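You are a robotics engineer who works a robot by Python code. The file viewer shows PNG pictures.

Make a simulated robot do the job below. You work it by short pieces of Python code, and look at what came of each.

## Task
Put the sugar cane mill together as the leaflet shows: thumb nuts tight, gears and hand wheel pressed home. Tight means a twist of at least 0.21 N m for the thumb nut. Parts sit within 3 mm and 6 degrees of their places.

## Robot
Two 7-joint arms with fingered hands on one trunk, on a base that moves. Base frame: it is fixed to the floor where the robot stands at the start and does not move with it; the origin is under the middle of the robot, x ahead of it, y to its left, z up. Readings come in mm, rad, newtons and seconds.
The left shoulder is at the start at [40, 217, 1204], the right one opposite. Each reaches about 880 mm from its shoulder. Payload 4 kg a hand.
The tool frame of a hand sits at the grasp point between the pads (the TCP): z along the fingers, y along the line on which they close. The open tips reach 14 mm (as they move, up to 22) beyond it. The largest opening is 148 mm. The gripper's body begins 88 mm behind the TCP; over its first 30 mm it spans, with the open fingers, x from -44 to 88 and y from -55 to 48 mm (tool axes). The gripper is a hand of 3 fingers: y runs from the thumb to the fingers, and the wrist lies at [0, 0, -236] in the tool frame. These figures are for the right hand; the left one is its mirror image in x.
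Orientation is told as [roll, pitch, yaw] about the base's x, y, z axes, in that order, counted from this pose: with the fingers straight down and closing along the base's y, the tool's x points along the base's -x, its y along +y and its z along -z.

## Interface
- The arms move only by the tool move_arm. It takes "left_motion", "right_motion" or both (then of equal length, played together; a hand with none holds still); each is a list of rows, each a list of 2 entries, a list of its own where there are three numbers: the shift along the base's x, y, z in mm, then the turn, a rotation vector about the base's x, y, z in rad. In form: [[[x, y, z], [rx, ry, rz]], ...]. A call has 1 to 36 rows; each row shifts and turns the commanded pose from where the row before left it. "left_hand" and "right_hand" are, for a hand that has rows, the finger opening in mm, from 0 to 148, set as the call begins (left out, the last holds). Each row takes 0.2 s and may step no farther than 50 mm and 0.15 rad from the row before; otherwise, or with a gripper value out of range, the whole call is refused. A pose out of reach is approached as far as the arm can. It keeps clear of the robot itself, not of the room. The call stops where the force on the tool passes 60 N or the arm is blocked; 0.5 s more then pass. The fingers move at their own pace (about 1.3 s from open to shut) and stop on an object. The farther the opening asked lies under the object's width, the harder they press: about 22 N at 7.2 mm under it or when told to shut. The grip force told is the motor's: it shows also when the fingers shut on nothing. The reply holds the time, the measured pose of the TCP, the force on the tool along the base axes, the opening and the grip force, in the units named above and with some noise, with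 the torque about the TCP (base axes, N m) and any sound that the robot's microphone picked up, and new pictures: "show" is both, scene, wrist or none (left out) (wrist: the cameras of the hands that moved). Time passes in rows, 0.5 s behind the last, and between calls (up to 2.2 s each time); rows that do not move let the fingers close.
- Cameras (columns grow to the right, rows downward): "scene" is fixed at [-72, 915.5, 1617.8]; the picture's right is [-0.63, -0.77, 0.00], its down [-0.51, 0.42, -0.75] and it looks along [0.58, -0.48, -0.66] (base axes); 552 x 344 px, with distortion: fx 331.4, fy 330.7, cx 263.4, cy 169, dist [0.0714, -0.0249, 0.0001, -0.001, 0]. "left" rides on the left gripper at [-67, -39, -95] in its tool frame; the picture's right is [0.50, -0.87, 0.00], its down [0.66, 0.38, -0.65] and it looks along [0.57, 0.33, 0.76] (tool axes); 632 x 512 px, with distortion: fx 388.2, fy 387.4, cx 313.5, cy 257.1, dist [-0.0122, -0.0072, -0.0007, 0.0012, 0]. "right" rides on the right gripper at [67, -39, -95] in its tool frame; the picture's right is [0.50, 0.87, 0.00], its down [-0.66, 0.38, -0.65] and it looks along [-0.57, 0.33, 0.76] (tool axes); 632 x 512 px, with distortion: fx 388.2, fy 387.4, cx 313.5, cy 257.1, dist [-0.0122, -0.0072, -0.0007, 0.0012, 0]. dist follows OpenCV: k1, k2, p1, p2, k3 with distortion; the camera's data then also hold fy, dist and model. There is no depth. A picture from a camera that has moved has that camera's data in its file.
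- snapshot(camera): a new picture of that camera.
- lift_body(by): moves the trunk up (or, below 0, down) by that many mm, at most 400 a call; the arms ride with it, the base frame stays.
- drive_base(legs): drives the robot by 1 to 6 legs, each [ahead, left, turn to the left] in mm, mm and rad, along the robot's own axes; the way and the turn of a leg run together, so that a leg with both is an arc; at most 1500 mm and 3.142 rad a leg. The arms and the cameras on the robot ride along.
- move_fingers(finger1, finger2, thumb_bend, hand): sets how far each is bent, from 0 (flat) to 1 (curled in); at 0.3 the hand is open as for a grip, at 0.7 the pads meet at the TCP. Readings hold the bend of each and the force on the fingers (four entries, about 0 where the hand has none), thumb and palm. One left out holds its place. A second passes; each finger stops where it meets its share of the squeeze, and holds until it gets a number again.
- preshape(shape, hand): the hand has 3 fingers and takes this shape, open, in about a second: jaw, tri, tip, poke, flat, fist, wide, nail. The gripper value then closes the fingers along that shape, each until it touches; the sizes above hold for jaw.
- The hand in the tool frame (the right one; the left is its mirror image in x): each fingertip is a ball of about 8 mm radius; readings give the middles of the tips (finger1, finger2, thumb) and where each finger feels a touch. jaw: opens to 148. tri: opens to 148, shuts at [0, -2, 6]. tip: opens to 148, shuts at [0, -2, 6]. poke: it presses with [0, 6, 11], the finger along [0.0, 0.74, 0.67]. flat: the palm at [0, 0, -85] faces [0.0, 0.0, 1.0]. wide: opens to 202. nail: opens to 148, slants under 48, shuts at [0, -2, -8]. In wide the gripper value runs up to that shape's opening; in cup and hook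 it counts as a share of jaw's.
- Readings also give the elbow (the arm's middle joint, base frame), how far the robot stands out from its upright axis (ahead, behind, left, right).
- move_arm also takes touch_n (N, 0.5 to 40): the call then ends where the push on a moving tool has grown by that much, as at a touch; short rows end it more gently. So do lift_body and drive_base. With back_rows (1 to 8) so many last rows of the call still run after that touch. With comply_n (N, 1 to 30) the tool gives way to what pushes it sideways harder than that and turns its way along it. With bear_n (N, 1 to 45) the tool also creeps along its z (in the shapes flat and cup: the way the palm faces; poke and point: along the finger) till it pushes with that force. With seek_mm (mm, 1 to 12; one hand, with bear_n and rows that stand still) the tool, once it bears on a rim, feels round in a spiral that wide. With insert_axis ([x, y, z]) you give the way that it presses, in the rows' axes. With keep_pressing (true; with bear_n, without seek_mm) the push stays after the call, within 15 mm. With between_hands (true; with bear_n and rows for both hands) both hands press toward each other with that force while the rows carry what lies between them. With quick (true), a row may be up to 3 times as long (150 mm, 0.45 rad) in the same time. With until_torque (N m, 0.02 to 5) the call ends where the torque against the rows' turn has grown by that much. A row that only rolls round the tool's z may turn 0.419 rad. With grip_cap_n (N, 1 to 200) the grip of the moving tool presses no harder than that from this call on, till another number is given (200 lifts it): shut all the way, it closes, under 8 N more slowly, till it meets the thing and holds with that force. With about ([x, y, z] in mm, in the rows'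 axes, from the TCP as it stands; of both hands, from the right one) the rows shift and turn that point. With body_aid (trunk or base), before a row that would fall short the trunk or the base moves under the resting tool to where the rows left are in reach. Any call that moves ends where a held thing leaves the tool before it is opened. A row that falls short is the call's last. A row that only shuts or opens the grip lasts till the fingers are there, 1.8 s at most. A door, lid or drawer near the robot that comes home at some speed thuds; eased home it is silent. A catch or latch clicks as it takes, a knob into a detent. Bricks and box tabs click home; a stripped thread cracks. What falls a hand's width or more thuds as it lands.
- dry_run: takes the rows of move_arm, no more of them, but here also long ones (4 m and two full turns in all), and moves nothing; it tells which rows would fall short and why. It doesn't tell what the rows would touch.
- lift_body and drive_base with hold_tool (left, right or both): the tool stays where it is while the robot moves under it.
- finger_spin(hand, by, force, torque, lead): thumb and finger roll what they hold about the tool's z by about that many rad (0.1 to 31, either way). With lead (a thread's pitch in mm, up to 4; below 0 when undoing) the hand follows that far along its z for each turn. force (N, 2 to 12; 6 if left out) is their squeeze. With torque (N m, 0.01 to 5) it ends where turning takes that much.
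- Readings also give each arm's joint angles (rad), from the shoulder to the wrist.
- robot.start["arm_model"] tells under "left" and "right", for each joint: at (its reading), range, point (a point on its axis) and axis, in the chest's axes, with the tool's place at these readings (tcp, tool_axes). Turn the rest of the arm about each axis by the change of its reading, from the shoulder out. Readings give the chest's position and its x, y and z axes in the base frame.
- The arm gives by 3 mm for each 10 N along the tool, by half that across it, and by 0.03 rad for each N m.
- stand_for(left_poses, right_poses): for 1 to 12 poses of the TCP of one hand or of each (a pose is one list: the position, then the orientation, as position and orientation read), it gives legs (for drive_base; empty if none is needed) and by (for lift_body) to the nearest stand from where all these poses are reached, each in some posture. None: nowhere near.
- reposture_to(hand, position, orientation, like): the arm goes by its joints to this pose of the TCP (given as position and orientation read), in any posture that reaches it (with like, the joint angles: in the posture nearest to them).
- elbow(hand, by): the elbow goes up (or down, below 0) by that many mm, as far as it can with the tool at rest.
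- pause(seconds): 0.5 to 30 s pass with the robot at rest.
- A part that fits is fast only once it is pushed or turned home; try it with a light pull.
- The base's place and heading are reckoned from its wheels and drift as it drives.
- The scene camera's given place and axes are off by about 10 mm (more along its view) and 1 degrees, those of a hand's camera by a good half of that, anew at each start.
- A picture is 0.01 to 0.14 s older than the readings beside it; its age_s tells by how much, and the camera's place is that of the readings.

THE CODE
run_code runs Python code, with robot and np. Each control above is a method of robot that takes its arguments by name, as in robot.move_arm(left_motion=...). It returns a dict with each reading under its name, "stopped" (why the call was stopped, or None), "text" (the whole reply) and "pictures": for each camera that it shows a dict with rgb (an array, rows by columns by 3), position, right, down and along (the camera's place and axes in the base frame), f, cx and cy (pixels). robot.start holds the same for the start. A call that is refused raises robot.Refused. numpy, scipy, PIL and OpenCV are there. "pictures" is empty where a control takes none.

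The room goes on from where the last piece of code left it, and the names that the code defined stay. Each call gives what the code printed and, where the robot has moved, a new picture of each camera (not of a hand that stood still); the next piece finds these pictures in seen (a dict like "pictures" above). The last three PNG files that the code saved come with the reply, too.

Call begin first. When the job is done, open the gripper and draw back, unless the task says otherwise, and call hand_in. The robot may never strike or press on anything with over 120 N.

Request:
begin()

```text
The code runs in /workdir/runs/start0.
t: 0.0
left_position: [165.0, 588.8, 1232.4]
left_orientation: [0.0, 0.003, 0.0]
left_force: [0.8, 0.0, 0.4]
left_torque: [0.0, 0.02, 0.02]
left_finger_gap: 147.8
left_grip_force: 0.1
left_shape: jaw
left_bend: [0.3, 0.3, 0.3]
left_finger forces: [0.1, 0.1, 0.1, 0.0, 0.0, 0.0]
left_fingertips: [[-71.6, 41.7, 5.8], [71.1, 41.1, 6.5], [-0.2, -82.6, 6.5]]
left_joint angles: [2.121, 0.358, 1.011, 1.714, -1.326, -2.258, 0.099]
left_elbow: [315.8, 366.6, 1395.3]
right_position: [313.4, 15.3, 1263.1]
right_orientation: [-0.001, 0.003, 0.0]
right_force: [0.5, -0.9, -0.5]
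right_torque: [0.02, -0.01, -0.01]
right_finger_gap: 148.1
right_grip_force: 0.0
right_shape: jaw
right_bend: [0.3, 0.3, 0.3]
right_finger forces: [0.0, 0.0, 0.1, 0.1, 0.0, 0.1]
right_fingertips: [[71.2, 41.7, 5.9], [-71.4, 40.8, 6.4], [-0.5, -81.7, 6.0]]
right_joint angles: [2.307, 0.206, -1.443, 1.759, -1.501, 2.059, 2.52]
right_elbow: [308.1, -262.0, 1450.5]
trunk travel left (down, up): [-375.0, 131.0]
robot x, y, heading: [1.1, 3.2, 0.003]
stands out: [398.0, 276.0, 641.0, 315.0]
chest position: [4.6, 1.7, 1203.8]
chest axes: [[1.0, 0.0, -0.0035], [0.0, 1.0, -0.0017], [0.0035, 0.0017, 1.0]]
at 0 s; pictures: scene, right, left
```

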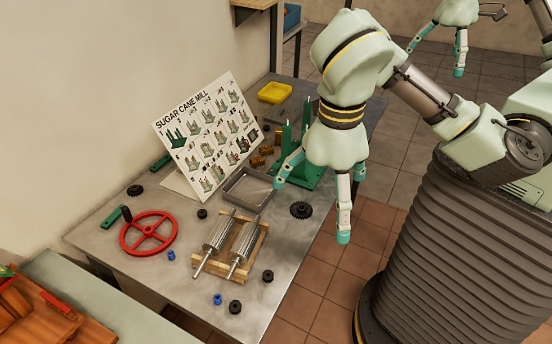

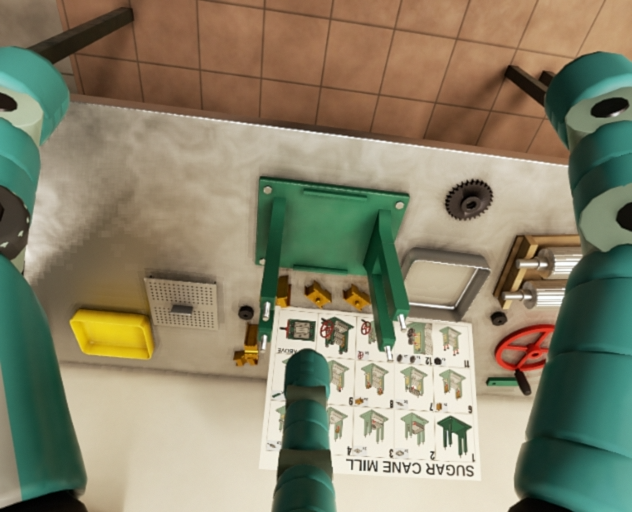

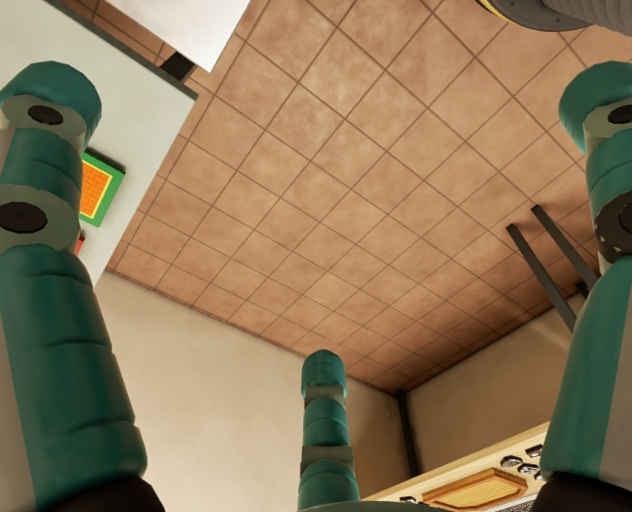

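```python
import numpy as np, cv2, os, json
from PIL import Image
print(robot.start.keys())
for k,v in robot.start['pictures'].items():
    print(k,{a:(b if a!='rgb' else b.shape) for a,b in v.items()})
print(robot.start['arm_model'])
def save(name,rgb,s=1,box=None):
    im=Image.fromarray(np.asarray(rgb).astype(np.uint8))
    if box: im=im.crop(box)
    im=im.resize((int(im.width*s),int(im.height*s)),Image.LANCZOS)
    im.save(name)
P=robot.start['pictures']
save('a.png',P['scene']['rgb'],4,(50,50,400,344))
save('b.png',P['right']['rgb'][::-1,::-1],2.5)
print(os.getcwd(), [m for m in dir(robot) if not m.startswith('_')])
```

```text
dict_keys(['stopped', 'text', 't', 'left_position', 'left_orientation', 'left_force', 'left_torque', 'left_finger_gap', 'left_grip_force', 'left_shape', 'left_bend', 'left_finger forces', 'left_fingertips', 'left_joint angles', 'left_elbow', 'right_position', 'right_orientation', 'right_force', 'right_torque', 'right_finger_gap', 'right_grip_force', 'right_shape', 'right_bend', 'right_finger forces', 'right_fingertips', 'right_joint angles', 'right_elbow', 'trunk travel left (down, up)', 'robot x, y, heading', 'stands out', 'chest position', 'chest axes', 'pictures', 'arm_model'])
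scene {'position': array([ -72. ,  915.5, 1617.8]), 'right': array([-0.6336, -0.7737,  0.    ]), 'down': array([-0.5112,  0.4186, -0.7506]), 'along': array([ 0.5807, -0.4756, -0.6607]), 'f': 331.4, 'cx': 263.4, 'cy': 169.0, 'fy': 330.7, 'dist': array([ 0.0714, -0.0249,  0.0001, -0.001 ,  0.    ]), 'model': 'radial', 'age_s': 0.086, 'rgb': (344, 552, 3)}
right {'position': array([ 246.2,  -23. , 1358.6]), 'right': array([-0.4988,  0.8668, -0.    ]), 'down': array([0.6568, 0.378 , 0.6525]), 'along': array([ 0.5656,  0.3254, -0.7578]), 'f': 388.2, 'cx': 313.5, 'cy': 257.1, 'fy': 387.4, 'dist': array([-0.0122, -0.0072, -0.0007,  0.0012,  0.    ]), 'model': 'radial', 'age_s': 0.022, 'rgb': (512, 632, 3)}
left {'position': array([ 232.4,  549.9, 1328.4]), 'right': array([-0.501 , -0.8655,  0.0012]), 'down': array([-0.6536,  0.3792,  0.655 ]), 'along': array([-0.5673,  0.3273, -0.7556]), 'f': 388.2, 'cx': 313.5, 'cy': 257.1, 'fy': 387.4, 'dist': array([-0.0122, -0.0072, -0.0007,  0.0012,  0.    ]), 'model': 'radial', 'age_s': 0.023, 'rgb': (512, 632, 3)}
{'left': {'at': [2.12145, 0.35709, 1.00985, 1.71356, -1.32697, -2.25915, 0.09879], 'range': [[-1.15192, 2.96706], [-0.40143, 2.56563], [-2.56563, 2.56563], [0.03491, 2.51327], [-2.86234, 2.86234], [-2.86234, 2.86234], [-3.00197, 3.00197]], 'point': [[35.8, 144.4, 1.2], [35.8, 214.5, 1.3], [123.1, 252.7, 55.4], [310.8, 365.7, 190.5], [275.3, 444.9, 226.5], [154.5, 583.7, 268.9], [154.8, 583.9, 213.9]], 'axis': [[0.0, -1.0, -0.0017], [-0.5262, -0.0014, 0.8504], [-0.7967, -0.3488, -0.4936], [-0.2874, -0.4998, 0.8171], [0.6396, -0.7351, -0.2247], [0.8589, -0.0873, 0.5046], [-0.0054, -0.0027, 1.0]], 'slides': [False, False, False, False, False, False, False], 'tcp': [155.8, 584.4, 33.2], 'tool_axes': [[-1.0, 0.0006, -0.0054], [0.0006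, 1.0, 0.0027], [0.0054, 0.0027, -1.0]]}, 'right': {'at': [2.3075, 0.2056, -1.44426, 1.75894, -1.50151, 2.05931, 2.52043], 'range': [[-1.15192, 2.96706], [-0.40143, 2.56563], [-2.56563, 2.56563], [0.03491, 2.51327], [-2.86234, 2.86234], [-2.86234, 2.86234], [-3.00197, 3.00197]], 'point': [[35.8, -148.4, 0.7], [35.8, -218.6, 0.6], [115.0, -241.1, 72.9], [301.7, -264.4, 248.6], [317.0, -176.8, 278.6], [303.4, 10.6, 298.2], [303.7, 10.7, 243.2]], 'axis': [[0.0, -1.0, -0.0017], [0.6744, 0.0012, -0.7383], [0.7228, -0.2053, 0.6599], [-0.6881, -0.1248, 0.7148], [-0.072, 0.992, 0.104], [-0.701, 0.506, -0.5025], [0.0052, 0.0026, -1.0]], 'slides': [False, False, False, False, False, False, False], 'tcp': [304.6, 11.2, 62.5], 'tool_axes': [[-1.0, 0.0011, -0.0052], [0.001, 1.0, 0.0026], [0.0052, 0.0026, -1.0]]}}
/workdir/runs/start0 ['Refused', 'start']
at 0 s; pictures: a.png, b.png
```

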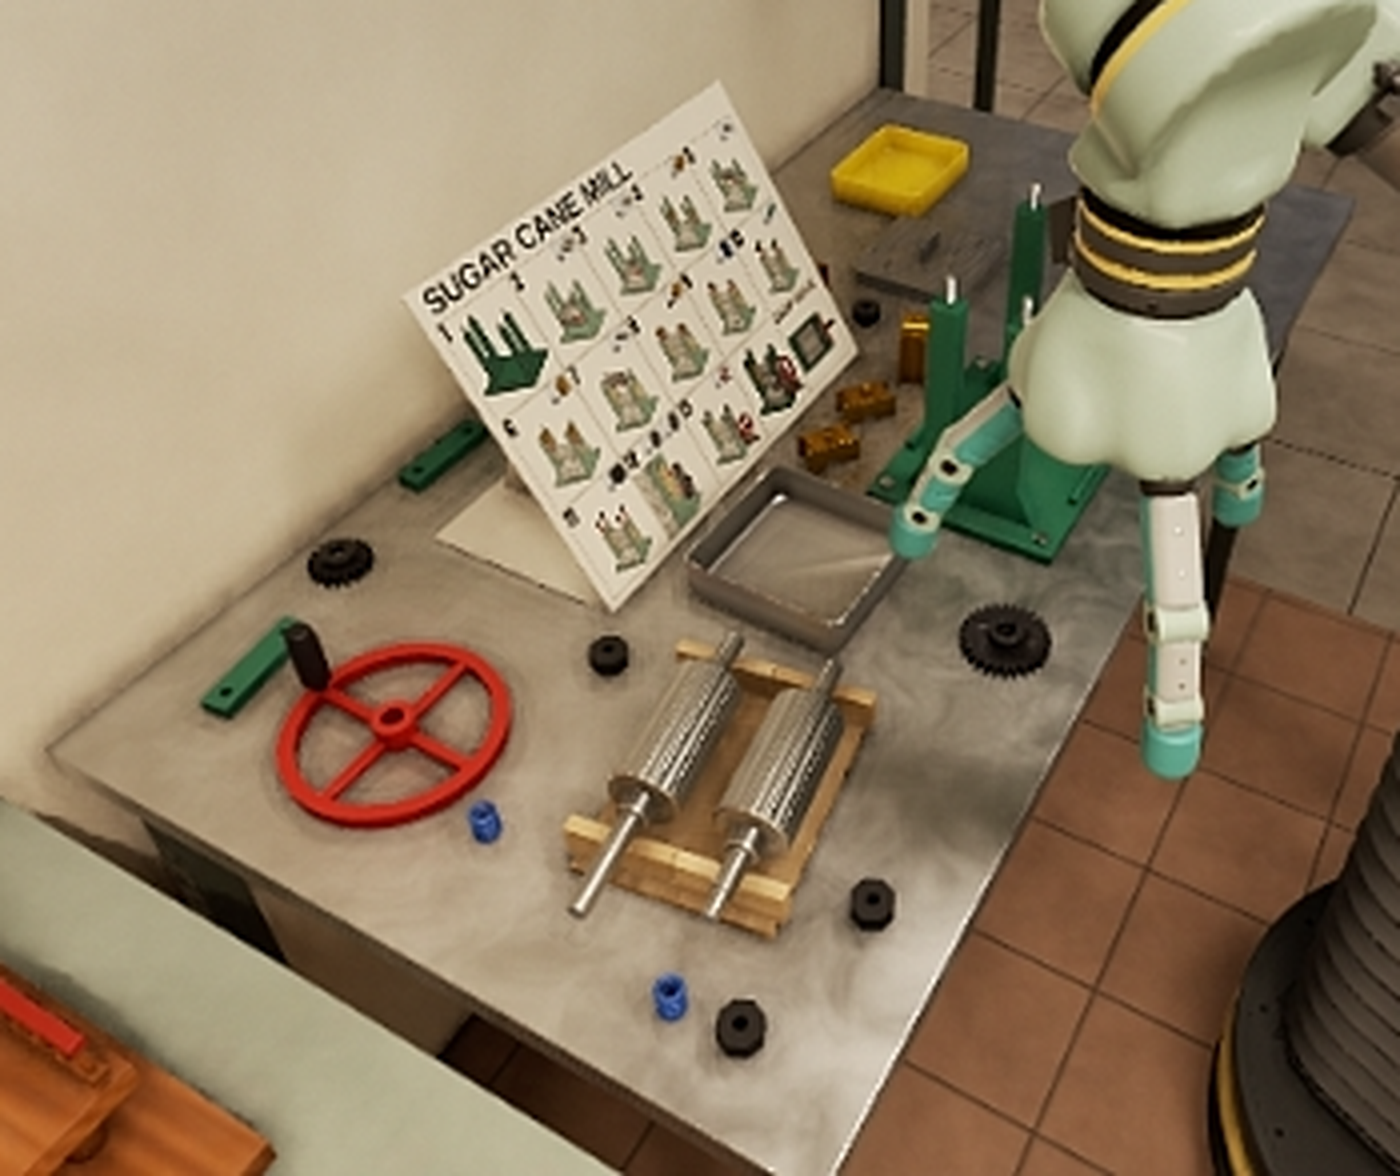

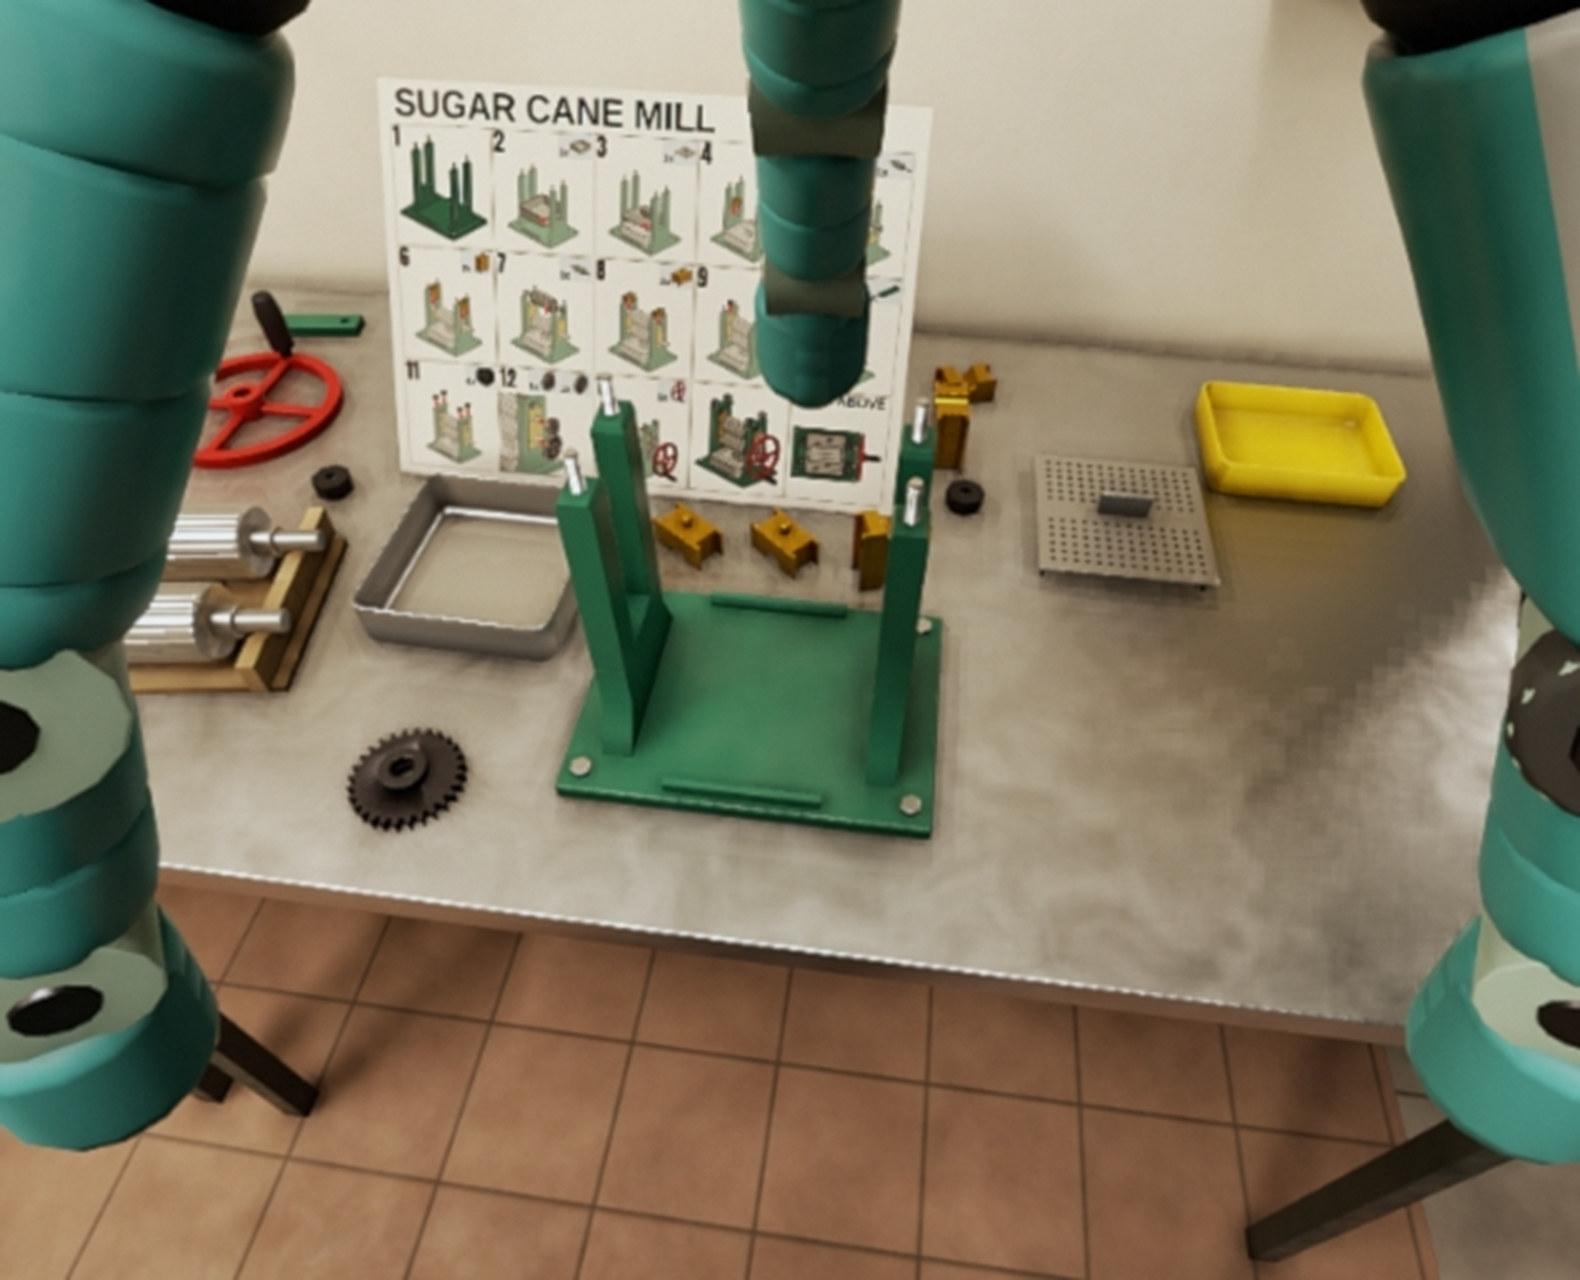

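```python
from scipy.spatial.transform import Rotation as Rot
from scipy.optimize import least_squares
np.set_printoptions(precision=3,suppress=True,linewidth=160)
def Kof(c): return np.array([[c['f'],0,c['cx']],[0,c['fy'],c['cy']],[0,0,1.]])
def Rc(c): return np.array([c['right'],c['down'],c['along']]).T
def ray(c,uv):
    p=cv2.undistortPoints(np.array(uv,float).reshape(-1,1,2),Kof(c),np.array(c['dist'])).reshape(2)
    d=Rc(c)@np.array([p[0],p[1],1.]); return np.array(c['position'],float),d/np.linalg.norm(d)
def onz(c,uv,z):
    o,d=ray(c,uv); return o+d*(z-o[2])/d[2]
def tri(*obs):
    A=np.zeros((3,3));b=np.zeros(3);rs=[]
    for c,uv in obs:
        o,d=ray(c,uv);M=np.eye(3)-np.outer(d,d);A+=M;b+=M@o;rs.append((o,M))
    p=np.linalg.solve(A,b)
    return p,np.array([np.linalg.norm(M@(p-o)) for o,M in rs])
def proj(c,X):
    X=np.array(X,float); sh=X.shape[:-1]
    q=(X.reshape(-1,3)-c['position'])@Rc(c)
    x=q[:,0]/q[:,2];y=q[:,1]/q[:,2];k1,k2,p1,p2,k3=c['dist'];r2=x*x+y*y
    s=1+k1*r2+k2*r2*r2+k3*r2**3
    u=c['f']*(x*s+2*p1*x*y+p2*(r2+2*x*x))+c['cx'];v=c['fy']*(y*s+p1*(r2+2*y*y)+2*p2*x*y)+c['cy']
    bad=(q[:,2]<=0)|(r2>2.5);u[bad]=-1e4;v[bad]=-1e4
    return np.stack([u,v],-1).reshape(sh+(2,))
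S=P['scene'];Rr=P['right']
sa=lambda x,y:(50+x/4,50+y/4)
rb=lambda x,y:(631.5-x/2.5,511.5-y/2.5)
for n,a,b in [('gear',(1005,632),(402,766)),('nut',(608,650),(332,476)),('leafTL',(403,297),(379,79)),('leafTR',(718,81),(932,107)),('leafBL',(613,611),(403,470)),('stud',(951,281),(604,377)),('stud2',(1035,186),(924,400)),('bolt',(1038,540),(581,765)),('nut2',(866,308),(965,490)),('wheel',(393,715),(240,392)),('brg',(830,432),(686,520))]:
    print(n,*tri((S,sa(*a)),(Rr,rb(*b))))
```

```text
gear [412.191 369.158 823.795] [7.916 7.916]
nut [593.109 625.375 828.712] [7.35 7.35]
leafTL [ 777.001  649.124 1075.183] [7.333 7.333]
leafTR [ 930.716  260.626 1075.787] [8.354 8.354]
leafBL [638.424 594.864 815.033] [7.376 7.376]
stud [ 576.543  289.964 1045.72 ] [9.996 9.996]
stud2 [ 641.456  130.602 1046.632] [10.724 10.724]
bolt [472.076 270.407 821.189] [7.781 7.781]
nut2 [836.405 159.819 828.056] [10.006 10.006]
wheel [632.328 782.299 835.177] [6.116 6.116]
brg [684.167 329.858 840.185] [8.158 8.158]
at 0 s; pictures: none, as the robot has not moved
```

```python
def ortho(c,z,x0,x1,y0,y1,s=1.0,grid=100,T=None):
    # picture: up = +x, left = +y ; T: optional (R,t) local->base
    xs=np.arange(x1,x0,-1/s);ys=np.arange(y1,y0,-1/s)
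    X,Y=np.meshgrid(xs,ys,indexing='ij');Pt=np.stack([X,Y,np.full_like(X,z)],-1)
    if T is not None: Pt=Pt@T[0].T+T[1]
    uv=proj(c,Pt).astype(np.float32)
    im=cv2.remap(np.ascontiguousarray(c['rgb']).astype(np.uint8),uv[...,0],uv[...,1],cv2.INTER_CUBIC)
    if grid:
        ov=im.copy()
        for x in np.arange(np.ceil(x0/grid)*grid,x1,grid):
            r=int(round((x1-x)*s));cv2.line(ov,(0,r),(im.shape[1],r),(0,255,255),1)
        for y in np.arange(np.ceil(y0/grid)*grid,y1,grid):
            r=int(round((y1-y)*s));cv2.line(ov,(r,0),(r,im.shape[0]),(0,255,255),1)
        im=cv2.addWeighted(im,.7,ov,.3,0)
        for x in np.arange(np.ceil(x0/grid)*grid,x1,grid):
            r=int(round((x1-x)*s));cv2.putText(im,'%g'%x,(2,r-2),0,.45,(255,0,255),1)
        for y in np.arange(np.ceil(y0/grid)*grid,y1,grid):
            r=int(round((y1-y)*s));cv2.putText(im,'%g'%y,(r+2,12),0,.45,(255,0,255),1)
    return im
save('a.png',ortho(S,805,-300,1300,-600,1400,.6))
save('b.png',ortho(Rr,805,-300,1300,-600,1400,.6))
print(onz(Rr,(72,101),805),onz(Rr,(560,163),805))
print(onz(S,(258,343),805),onz(S,(62,238),805),onz(S,(271,72),805),onz(S,(388,100),805))
```

```text
[ 577.514 -225.156  805.   ] [298.878 451.61  805.   ]
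[180.897 724.122 805.   ] [779.343 983.265 805.   ] [1243.921 -216.635  805.   ] [ 651.908 -449.938  805.   ]
at 0 s; pictures: a.png, b.png
```

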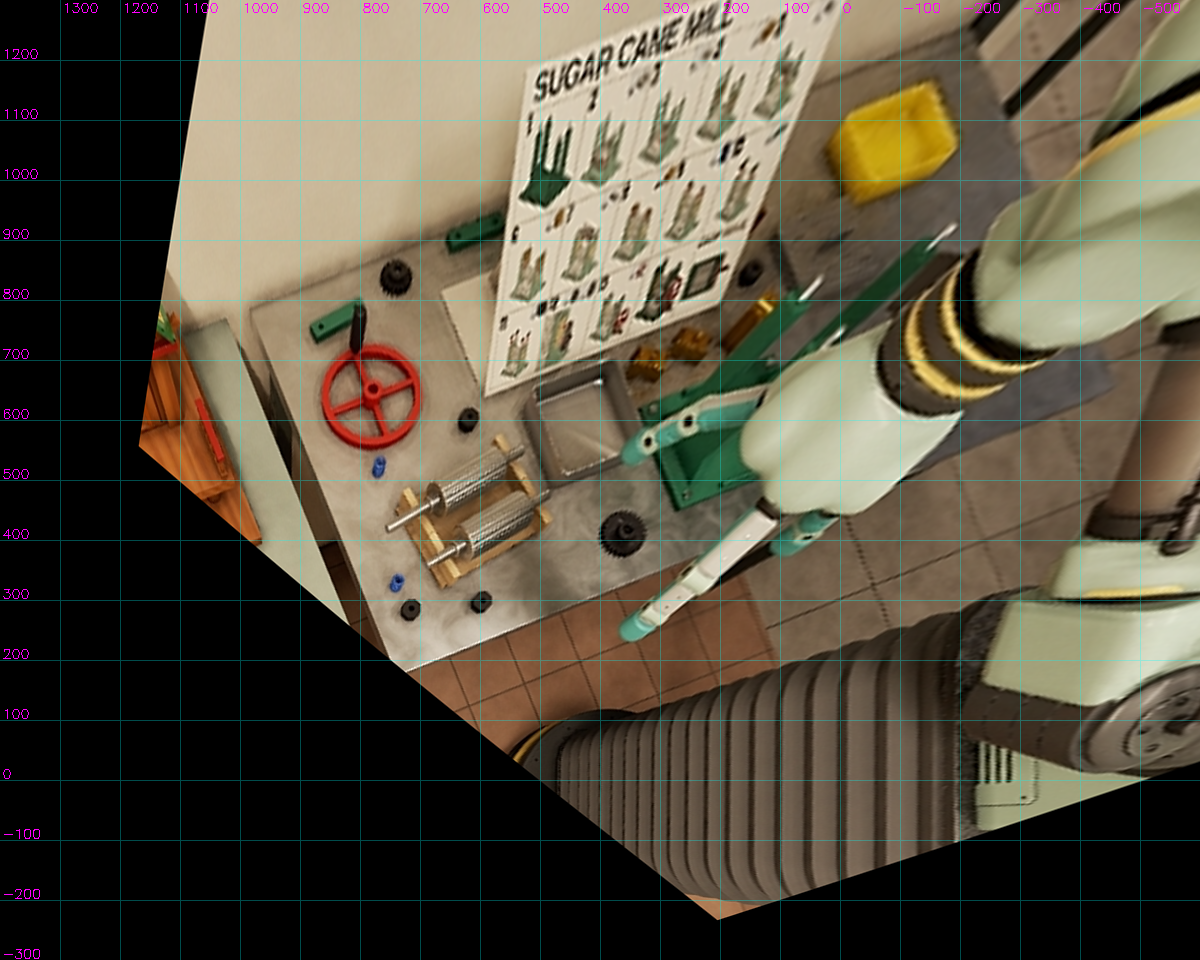

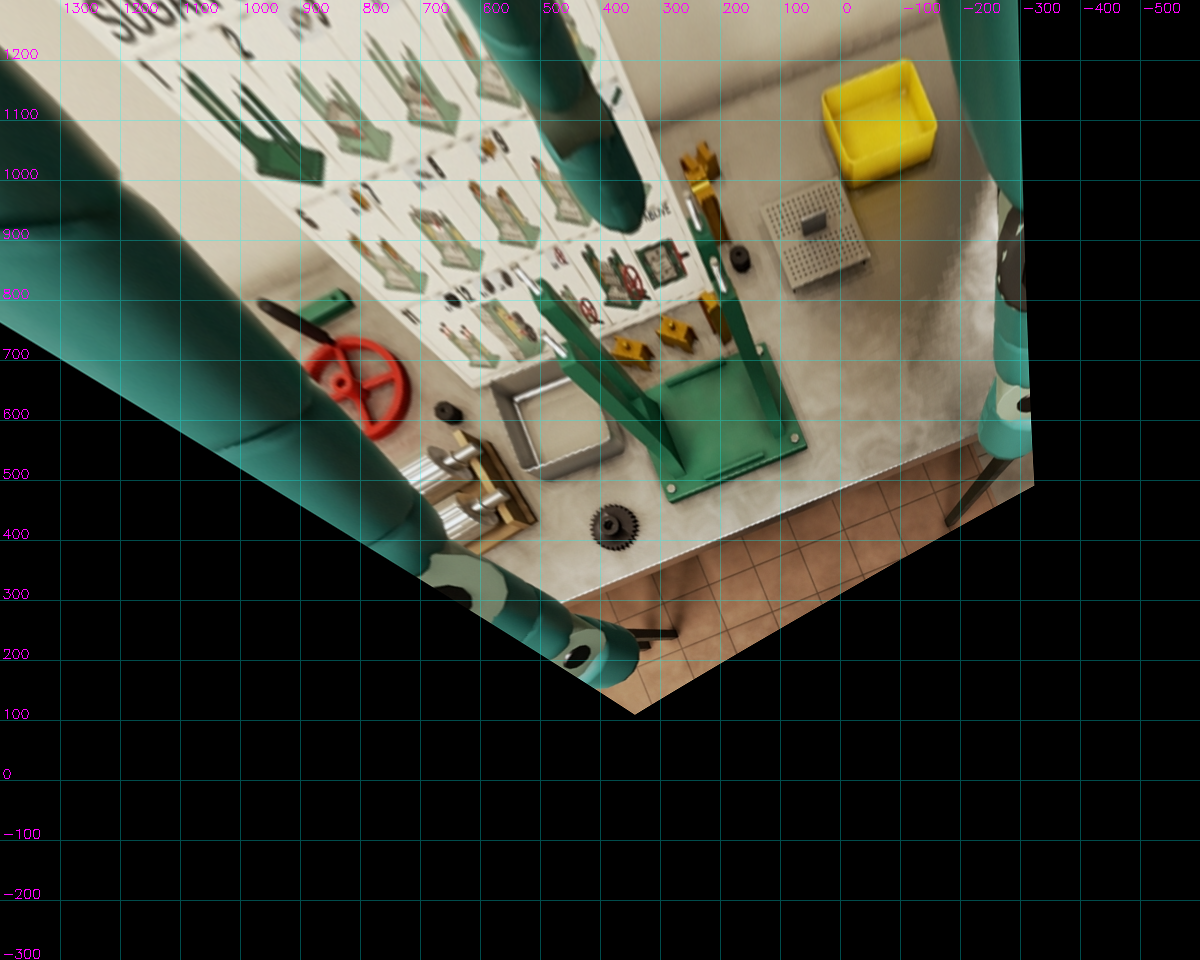

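```python
R0=np.diag([-1.,1,-1])
ST={}
def upd(r):
    for k,v in r.items():
        if k not in('pictures','text'): ST[k]=v
    return r
upd(robot.start)
def Rz(a): return Rot.from_rotvec([0,0,a]).as_matrix()
def Rx(a): return Rot.from_rotvec([a,0,0]).as_matrix()
def Ry(a): return Rot.from_rotvec([0,a,0]).as_matrix()
def o2R(o): return Rot.from_euler('xyz',o).as_matrix()@R0
def R2o(R): return Rot.from_matrix(R@R0).as_euler('xyz')
D=np.pi/180
r=upd(robot.drive_base(legs=[[0,0,0.391],[90,0,0]]))
print(r['text'])
```

```text
t: 3.2
left_position: [15.8, 641.2, 1233.6]
left_orientation: [-0.003, -0.001, 0.383]
left_force: [-0.4, 0.0, -0.7]
left_torque: [0.02, -0.01, 0.03]
left_finger_gap: 147.8
left_grip_force: 0.0
left_shape: jaw
left_bend: [0.3, 0.3, 0.3]
left_finger forces: [0.0, 0.0, 0.0, 0.1, 0.1, 0.0]
left_fingertips: [[-71.6, 41.7, 5.8], [71.1, 41.1, 6.5], [-0.2, -82.6, 6.5]]
left_joint angles: [2.122, 0.358, 1.009, 1.714, -1.328, -2.26, 0.098]
left_elbow: [239.5, 495.0, 1393.8]
right_position: [368.0, 165.2, 1263.2]
right_orientation: [-0.001, -0.001, 0.382]
right_force: [-0.6, 0.3, -0.6]
right_torque: [-0.01, 0.03, 0.01]
right_finger_gap: 148.1
right_grip_force: 0.1
right_shape: jaw
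right_bend: [0.3, 0.3, 0.3]
right_finger forces: [0.0, 0.1, 0.0, 0.1, 0.1, 0.0]
right_fingertips: [[71.2, 41.7, 5.9], [-71.4, 40.8, 6.4], [-0.5, -81.7, 6.0]]
right_joint angles: [2.309, 0.206, -1.443, 1.759, -1.501, 2.061, 2.52]
right_elbow: [466.3, -93.4, 1454.0]
trunk travel left (down, up): [-375.0, 131.0]
robot x, y, heading: [83.5, 35.7, 0.378]
stands out: [396.0, 276.0, 641.0, 315.0]
chest position: [86.9, 37.3, 1203.3]
chest axes: [[0.928, 0.3727, -0.0022], [-0.3727, 0.928, -0.0018], [0.0014, 0.0025, 1.0]]
at 3 s; pictures: scene, right, left
```

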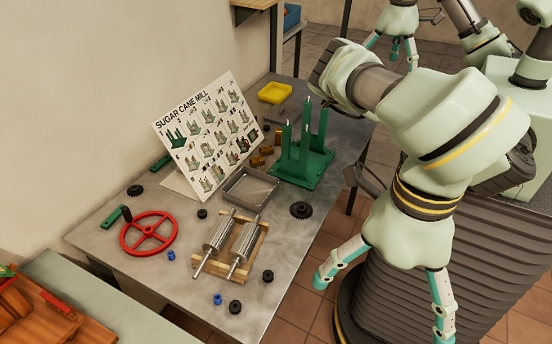

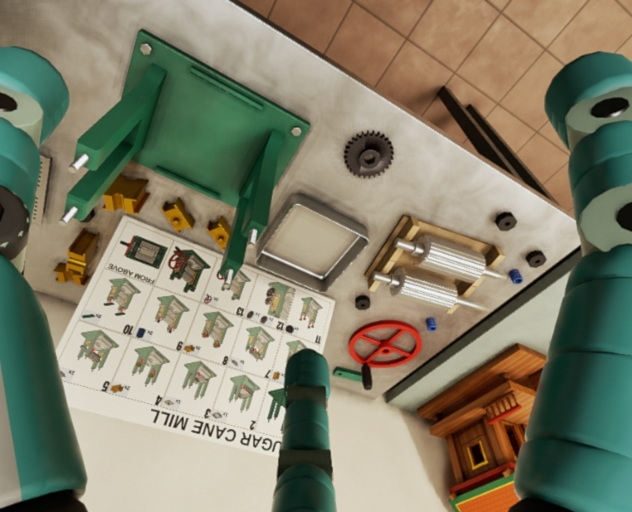

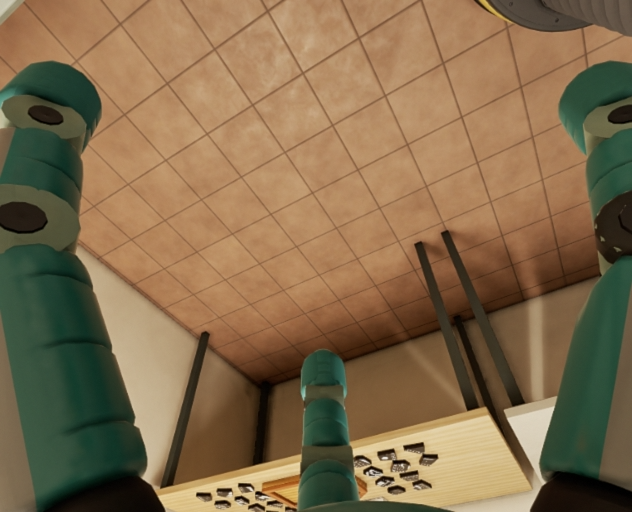

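```python
WF={'th':22.4*D,'t':np.zeros(3)}   # base = Rz(th) w + t
def w2b(p): return Rz(WF['th'])@np.array(p,float)+WF['t']
def b2w(p): return Rz(-WF['th'])@(np.array(p,float)-WF['t'])
def vw2b(v): return Rz(WF['th'])@np.array(v,float)
def vb2w(v): return Rz(-WF['th'])@np.array(v,float)
def pose(h): return b2w(ST[h+'_position']),Rz(-WF['th'])@o2R(ST[h+'_orientation'])
def ori(yaw=0,pitch=0,roll=0,spin=0):
    # degrees; spin about tool axis (as yaw) first, then roll about x, pitch about y, then yaw
    return Rz(yaw*D)@Ry(pitch*D)@Rx(roll*D)@Rz(spin*D)@R0
CAMP={'right':np.array([67.,-39,-95]),'left':np.array([-67.,-39,-95])}
CAMR={}
for h in('left','right'):
    c=robot.start['pictures'][h];Rt=o2R(robot.start[h+'_orientation'])
    CAMR[h]=Rt.T@Rc(c);print(h,Rt.T@(c['position']-np.array(robot.start[h+'_position'])),CAMR[h].T)
HE={h:(np.eye(3),np.zeros(3)) for h in('left','right','scene')}  # correction in camera frame
def wcam(c,h):
    d=dict(c);R=Rz(-WF['th'])@Rc(c);p=b2w(c['position'])
    U,_,Vt=np.linalg.svd(R);R=U@Vt
    d['h']=h;d['R_raw']=R;d['p_raw']=p
    return recal(d)
def recal(d):
    R=d['R_raw']@HE[d['h']][0];p=d['p_raw']+d['R_raw']@HE[d['h']][1]
    d['position']=p;d['right'],d['down'],d['along']=R.T
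    return d
def snap(h):
    r=robot.snapshot(camera=h);upd(r)
    return wcam(r['pictures'][h],h)
def rows_between(p0,Ra,p1,Rb,step=35,astep=0.12,n=None):
    dp=np.array(p1,float)-p0;rv=Rot.from_matrix(Rb@Ra.T).as_rotvec()
    if n is None: n=max(1,int(np.ceil(np.linalg.norm(dp)/step)),int(np.ceil(np.linalg.norm(rv)/astep)))
    return [[list(map(float,vw2b(dp/n))),list(map(float,vw2b(rv/n)))] for i in range(n)]
def brief(h,r=None):
    p,R=pose(h)
    print('%s t=%.1f p=%s o=%s F=%s T=%s gap=%.1f gf=%.1f ff=%s q=%s'%(h[0],ST['t'],p.round(1),(R2o(R)/D).round(1),vb2w(ST[h+'_force']).round(1),vb2w(ST[h+'_torque']).round(2),ST[h+'_finger_gap'],ST[h+'_grip_force'],np.array(ST[h+'_finger forces'])[[0,1,4,5]],np.round(ST[h+'_joint angles'],2)))
    if r is not None:
        if r.get('stopped'): print('  STOPPED:',r['stopped'])
        ex=[l for l in r['text'].split('\n') if not any(l.startswith(k) for k in('t:','left_','right_','trunk travel','robot x','stands out','chest '))]
        if ex: print('  ',ex)
def mv(h,rows,grip=None,quiet=False,**kw):
    for i in range(0,len(rows),36):
        a={h+'_motion':rows[i:i+36]}
        if grip is not None and i==0: a[h+'_hand']=float(grip)
        r=upd(robot.move_arm(**a,**kw))
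        if r['stopped']: break
    if not quiet or r['stopped']: brief(h,r)
    return r
def plan(h,wps,step=35,astep=0.12):
    p,R=pose(h);rows=[]
    for w in wps:
        p1=p if w[0] is None else np.array(w[0],float);R1=R if w[1] is None else w[1]
        rows+=rows_between(p,R,p1,R1,step,astep);p,R=p1,R1
    return rows
def go(h,p=None,R=None,step=35,astep=0.12,grip=None,**kw):
    return mv(h,plan(h,[(p,R)],step,astep),grip,**kw)
def path(h,wps,step=35,astep=0.12,grip=None,**kw):
    return mv(h,plan(h,wps,step,astep),grip,**kw)
def rel(h,d,rv=(0,0,0),step=35,astep=0.12,n=None,grip=None,**kw):
    return mv(h,rows_between(np.zeros(3),np.eye(3),d,Rot.from_rotvec(rv).as_matrix(),step,astep,n),grip,**kw)
def dry(h,wps):
    r=robot.dry_run(**{h+'_motion':plan(h,wps,1e9,1e9)});print(r['text']);return r
def lookpose(h,target,dist,R):
    a=R@CAMR[h][:,2];return np.array(target)-a*dist-R@CAMP[h]
for n,p in dict(TL=[777,649,1075],TR=[930.7,260.6,1075.8],BL=[638.4,594.9,815],s1=[576.5,290,1045.7],s2=[641.5,130.6,1046.6]).items(): print(n,b2w(p))
brief('right');brief('left')
Rl=ori(0,-15,0,-30)
print(Rl@CAMR['right'])
pl=lookpose('right',[915,100,985],300,Rl);print(pl)
dry('right',[(pl,Rl)])
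```

```text
left [-67.112 -38.9   -96.202] [[ 0.501 -0.866  0.   ]
 [ 0.656  0.379 -0.653]
 [ 0.565  0.327  0.757]]
right [ 67.486 -38.395 -95.26 ] [[ 0.499  0.867  0.001]
 [-0.655  0.377 -0.655]
 [-0.568  0.326  0.756]]
TL [ 965.687  303.939 1075.   ]
TR [ 959.782 -113.726 1075.8  ]
BL [816.929 306.737 815.   ]
s1 [ 643.511   48.431 1045.7  ]
s2 [ 642.864 -123.711 1046.6  ]
r t=3.2 p=[ 403.2   12.5 1263.2] o=[-0.1 -0.1 -0.5] F=[-0.4  0.5 -0.6] T=[0.   0.03 0.01] gap=148.1 gf=0.1 ff=[0.  0.1 0.1 0. ] q=[ 2.31  0.21 -1.44  1.76 -1.5   2.06  2.52]
l t=3.2 p=[ 259.   586.8 1233.6] o=[-0.2 -0.1 -0.5] F=[-0.4  0.2 -0.7] T=[ 0.01 -0.02  0.03] gap=147.8 gf=0.0 ff=[0.  0.  0.1 0. ] q=[ 2.12  0.36  1.01  1.71 -1.33 -2.26  0.1 ]
[[ 0.002  0.561  0.828]
 [ 1.    -0.001 -0.001]
 [-0.     0.828 -0.561]]
[ 766.021  100.718 1081.46 ]
right hand would fall short: row 1 (row 1: joint 2 at its end (1 is at the shoulder); short by 27.0 mm and 0.035 rad; no clear posture reaches the last pose from here; it does with the base 100.0 mm ahead and 0.0 to the left; it does with the tool turned by [0.506, -0.07, 0.122] rad about the base axes; with body_aid the robot looks for a place from which the rows are in reach)
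right fingertips at the last pose, as now bent (base frame): [[609.0, 435.0, 1066.0], [745.0, 415.0, 1098.0], [663.0, 304.0, 1066.0]]
at 3 s; pictures: scene
```

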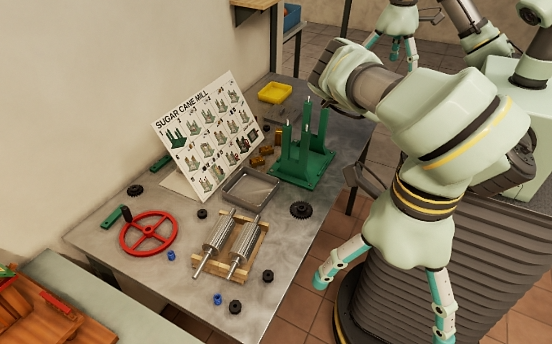

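```python
AM=robot.start['arm_model']
def fk_chest(h,q,pts=False):
    m=AM[h];R=np.eye(3);t=np.zeros(3);P_=[];A_=[]
    for i in range(7):
        a=np.array(m['axis'][i]);a=a/np.linalg.norm(a);p=np.array(m['point'][i])
        P_.append(R@p+t);A_.append(R@a)
        Ri=Rot.from_rotvec(a*(q[i]-m['at'][i])).as_matrix()
        t=R@(p-Ri@p)+t;R=R@Ri
    p=R@np.array(m['tcp'])+t;Rt=R@np.array(m['tool_axes']).T
    return (p,Rt,np.array(P_),np.array(A_)) if pts else (p,Rt)
def chest():
    return b2w(ST['chest position']),Rz(-WF['th'])@np.array(ST['chest axes']).T
def fk(h,q,ch=None):
    c,C=ch or chest();p,R=fk_chest(h,q);return C@p+c,C@R
def ik(h,p,R,q0,ch=None,it=60,marg=0.05):
    c,C=ch or chest();pt=C.T@(np.array(p,float)-c);Rt=C.T@R;q=np.array(q0,float)
    rg=np.array(AM[h]['range']);lo=rg[:,0]+marg;hi=rg[:,1]-marg
    for i in range(it):
        pp,RR,Pj,Aj=fk_chest(h,q,True)
        e=np.r_[(pt-pp)/300,Rot.from_matrix(Rt@RR.T).as_rotvec()]
        if np.linalg.norm(e)<1e-3: break
        J=np.r_[np.cross(Aj,pp-Pj).T/300,Aj.T]
        for k in range(2):
            dq=J.T@np.linalg.solve(J@J.T+0.003*np.eye(6),e)
            bad=((q<=lo+1e-6)&(dq<0))|((q>=hi-1e-6)&(dq>0))
            if not bad.any(): break
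            J[:,bad]=0
        dq*=min(1,0.4/(np.abs(dq).max()+1e-9));q=np.clip(q+dq,lo,hi)
    return q,np.linalg.norm(e[:3])*300,np.linalg.norm(e[3:])
r=upd(robot.drive_base(legs=[[75,0,0]]))
print(ST['robot x, y, heading'],chest(),r['stopped'])
for h in('left','right'):
    p,R=fk(h,ST[h+'_joint angles']);p2,R2=pose(h);print(p-p2,Rot.from_matrix(R@R2.T).as_rotvec())
    print(fk_chest(h,np.zeros(7),True))
Rl=ori(0,-15,0,-30)
pl=lookpose('right',[915,100,985],330,Rl);print(pl)
dry('right',[(pl,Rl)])
```

```text
[153.6, 61.5, 0.385] (array([ 168.771,    1.932, 1204.2  ]), array([[ 1.   ,  0.006,  0.002],
       [-0.006,  1.   ,  0.002],
       [-0.002, -0.002,  1.   ]])) None
[-5.91  -2.148  3.189] [ 0.    -0.004  0.003]
(array([  38.868,  216.081, -877.427]), array([[-0.   ,  1.   ,  0.003],
       [ 1.   ,  0.   ,  0.002],
       [ 0.002,  0.003, -1.   ]]), array([[  35.8  ,  144.4  ,    1.2  ],
       [  35.784,  214.5  ,    1.329],
       [  36.178,  214.674, -108.248],
       [  67.113,  215.169, -363.777],
       [  37.341,  215.296, -452.898],
       [  37.993,  215.673, -641.724],
       [  38.234,  215.775, -696.725]]), array([[ 0.   , -1.   , -0.002],
       [ 1.   ,  0.   ,  0.003],
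       [-0.003, -0.002,  1.   ],
       [ 0.   , -1.   , -0.002],
       [-0.003, -0.002,  1.   ],
       [-0.002, -0.867,  0.499],
       [-0.003, -0.002,  1.   ]]))
[-5.105 -1.51   3.461] [ 0.003 -0.004  0.001]
(array([  39.034, -217.163, -878.197]), array([[ 0.   ,  1.   ,  0.004],
       [ 1.   , -0.   ,  0.002],
       [ 0.002,  0.004, -1.   ]]), array([[  35.8  , -148.4  ,    0.7  ],
       [  35.814, -218.6  ,    0.568],
       [  36.191, -218.421, -109.004],
       [  67.155, -218.033, -364.565],
       [  37.433, -217.869, -453.585],
       [  38.133, -217.603, -642.495],
       [  38.357, -217.482, -697.496]]), array([[ 0.   , -1.   , -0.002],
       [-1.   , -0.   , -0.003],
       [ 0.003,  0.002, -1.   ],
       [-0.   , -1.   , -0.002],
       [ 0.004,  0.002, -1.   ],
       [ 0.002, -0.865, -0.502],
       [ 0.004,  0.002, -1.   ]]))
[ 741.176  100.762 1098.276]
every row is in reach
right fingertips at the last pose, as now bent (base frame): [[586.0, 426.0, 1083.0], [723.0, 406.0, 1115.0], [640.0, 295.0, 1083.0]]
at 5 s; pictures: scene, right, left
```

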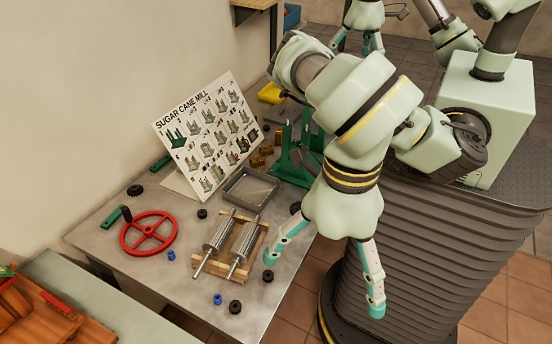

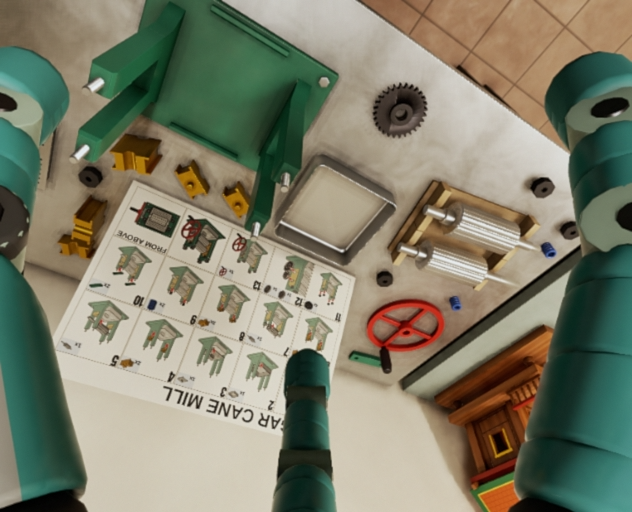

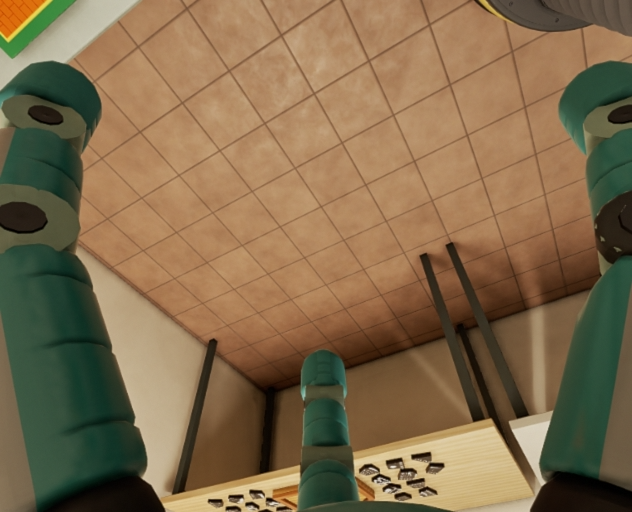

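```python
LOG=[]
def look(h,name=None,s=2,flip=True,box=None):
    c=snap(h);c['base']=tuple(ST['robot x, y, heading']);c['tcp']=pose(h) if h!='scene' else None;LOG.append(c)
    if name:
        im=c['rgb'][::-1,::-1] if flip and h!='scene' else c['rgb'];save(name,im,s,box)
    return c
r=path('right',[([600,60,1200],Rl),(pl+[0,0,10],Rl)])
c=look('right','a.png',2.5)
```

```text
r t=8.6 p=[ 743.5   99.3 1110.1] o=[  7.6 -12.8 -30.6] F=[-0.2 -0.5 -1.1] T=[ 0.02  0.03 -0.01] gap=148.1 gf=0.1 ff=[0.1 0.1 0.  0. ] q=[ 1.91 -0.11 -1.67  1.09 -2.02  1.82  2.7 ]
   ["right joints allow a turn about the tool's z of: [0.349, -5.76]"]
at 9 s; pictures: scene, right, a.png
```

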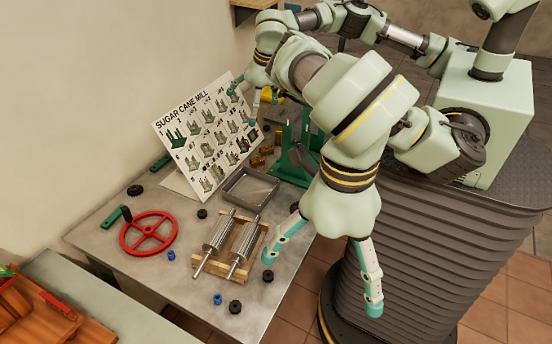

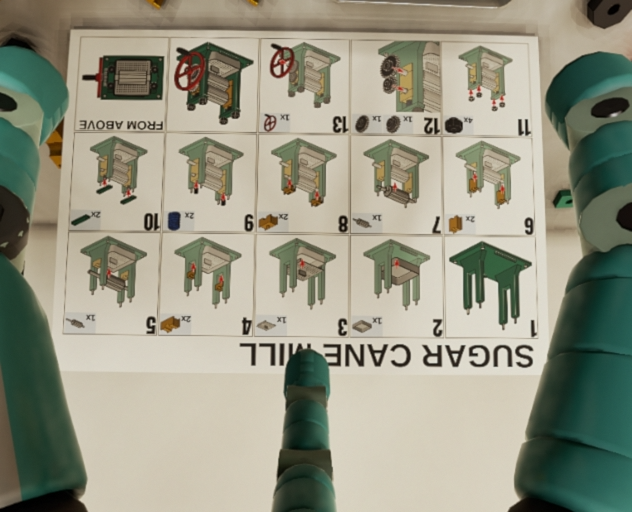

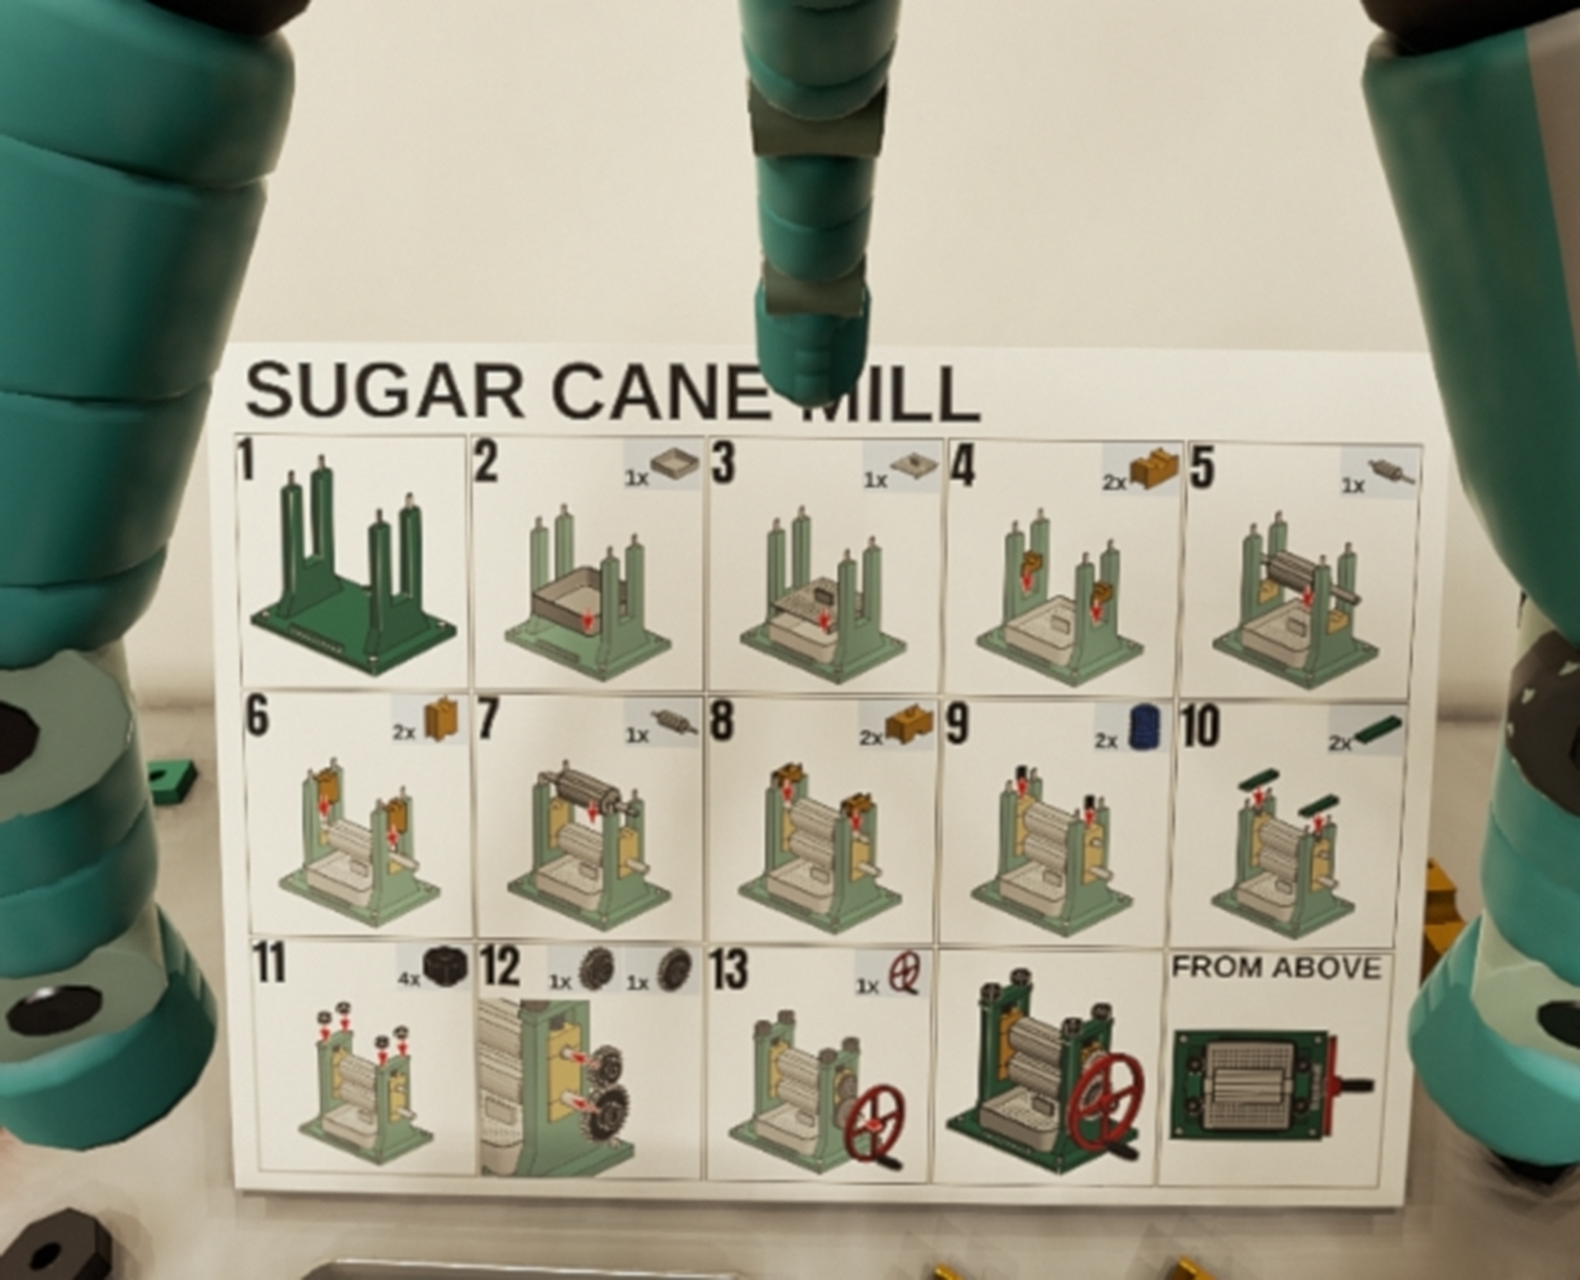

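```python
LEAF_N=np.array([-0.866,0,0.5]);LEAF_P=np.array([963,95,1075.])
def tips_at(p,R,h='right'):
    return np.array([p+R@np.array(t) for t in ST[h+'_fingertips']])
R1=ori(0,-8,0,-30)
p1=lookpose('right',[915,40,985],235,R1)
print(p1,(tips_at(p1,R1)-LEAF_P)@LEAF_N, p1+R1@CAMP['right'])
dry('right',[(p1,R1)])
R2=ori(0,5,0,-30)
p2=lookpose('right',[870,40,905],240,R2)
print(p2,(tips_at(p2,R2)-LEAF_P)@LEAF_N, p2+R2@CAMP['right'],tips_at(p2,R2))
dry('right',[(p1,R1),(p2,R2)])
```

```text
[ 827.876   40.622 1056.174] [136.13   38.865 135.758] [ 737.885   40.347 1139.461]
every row is in reach
right fingertips at the last pose, as now bent (base frame): [[685.0, 403.0, 1044.0], [824.0, 384.0, 1062.0], [738.0, 272.0, 1044.0]]
[798.187  40.629 997.999] [138.72   26.995 138.321] [ 729.238   40.354 1099.394] [[757.017 112.343 995.678]
 [879.551  40.263 984.456]
 [757.401 -30.375 995.544]]
right hand would fall short: row 2 (row 2: the arm is stretched; short by 52.0 mm and 0.175 rad; no clear posture reaches the last pose from here; it does with the base 100.0 mm ahead and 0.0 to the left; it does with the tool turned by [0.157, -0.209, 0.0] rad about the base axes; with body_aid the robot looks for a place from which the rows are in reach)
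right fingertips at the last pose, as now bent (base frame): [[656.0, 391.0, 995.0], [796.0, 372.0, 985.0], [709.0, 260.0, 995.0]]
at 9 s; pictures: scene
```

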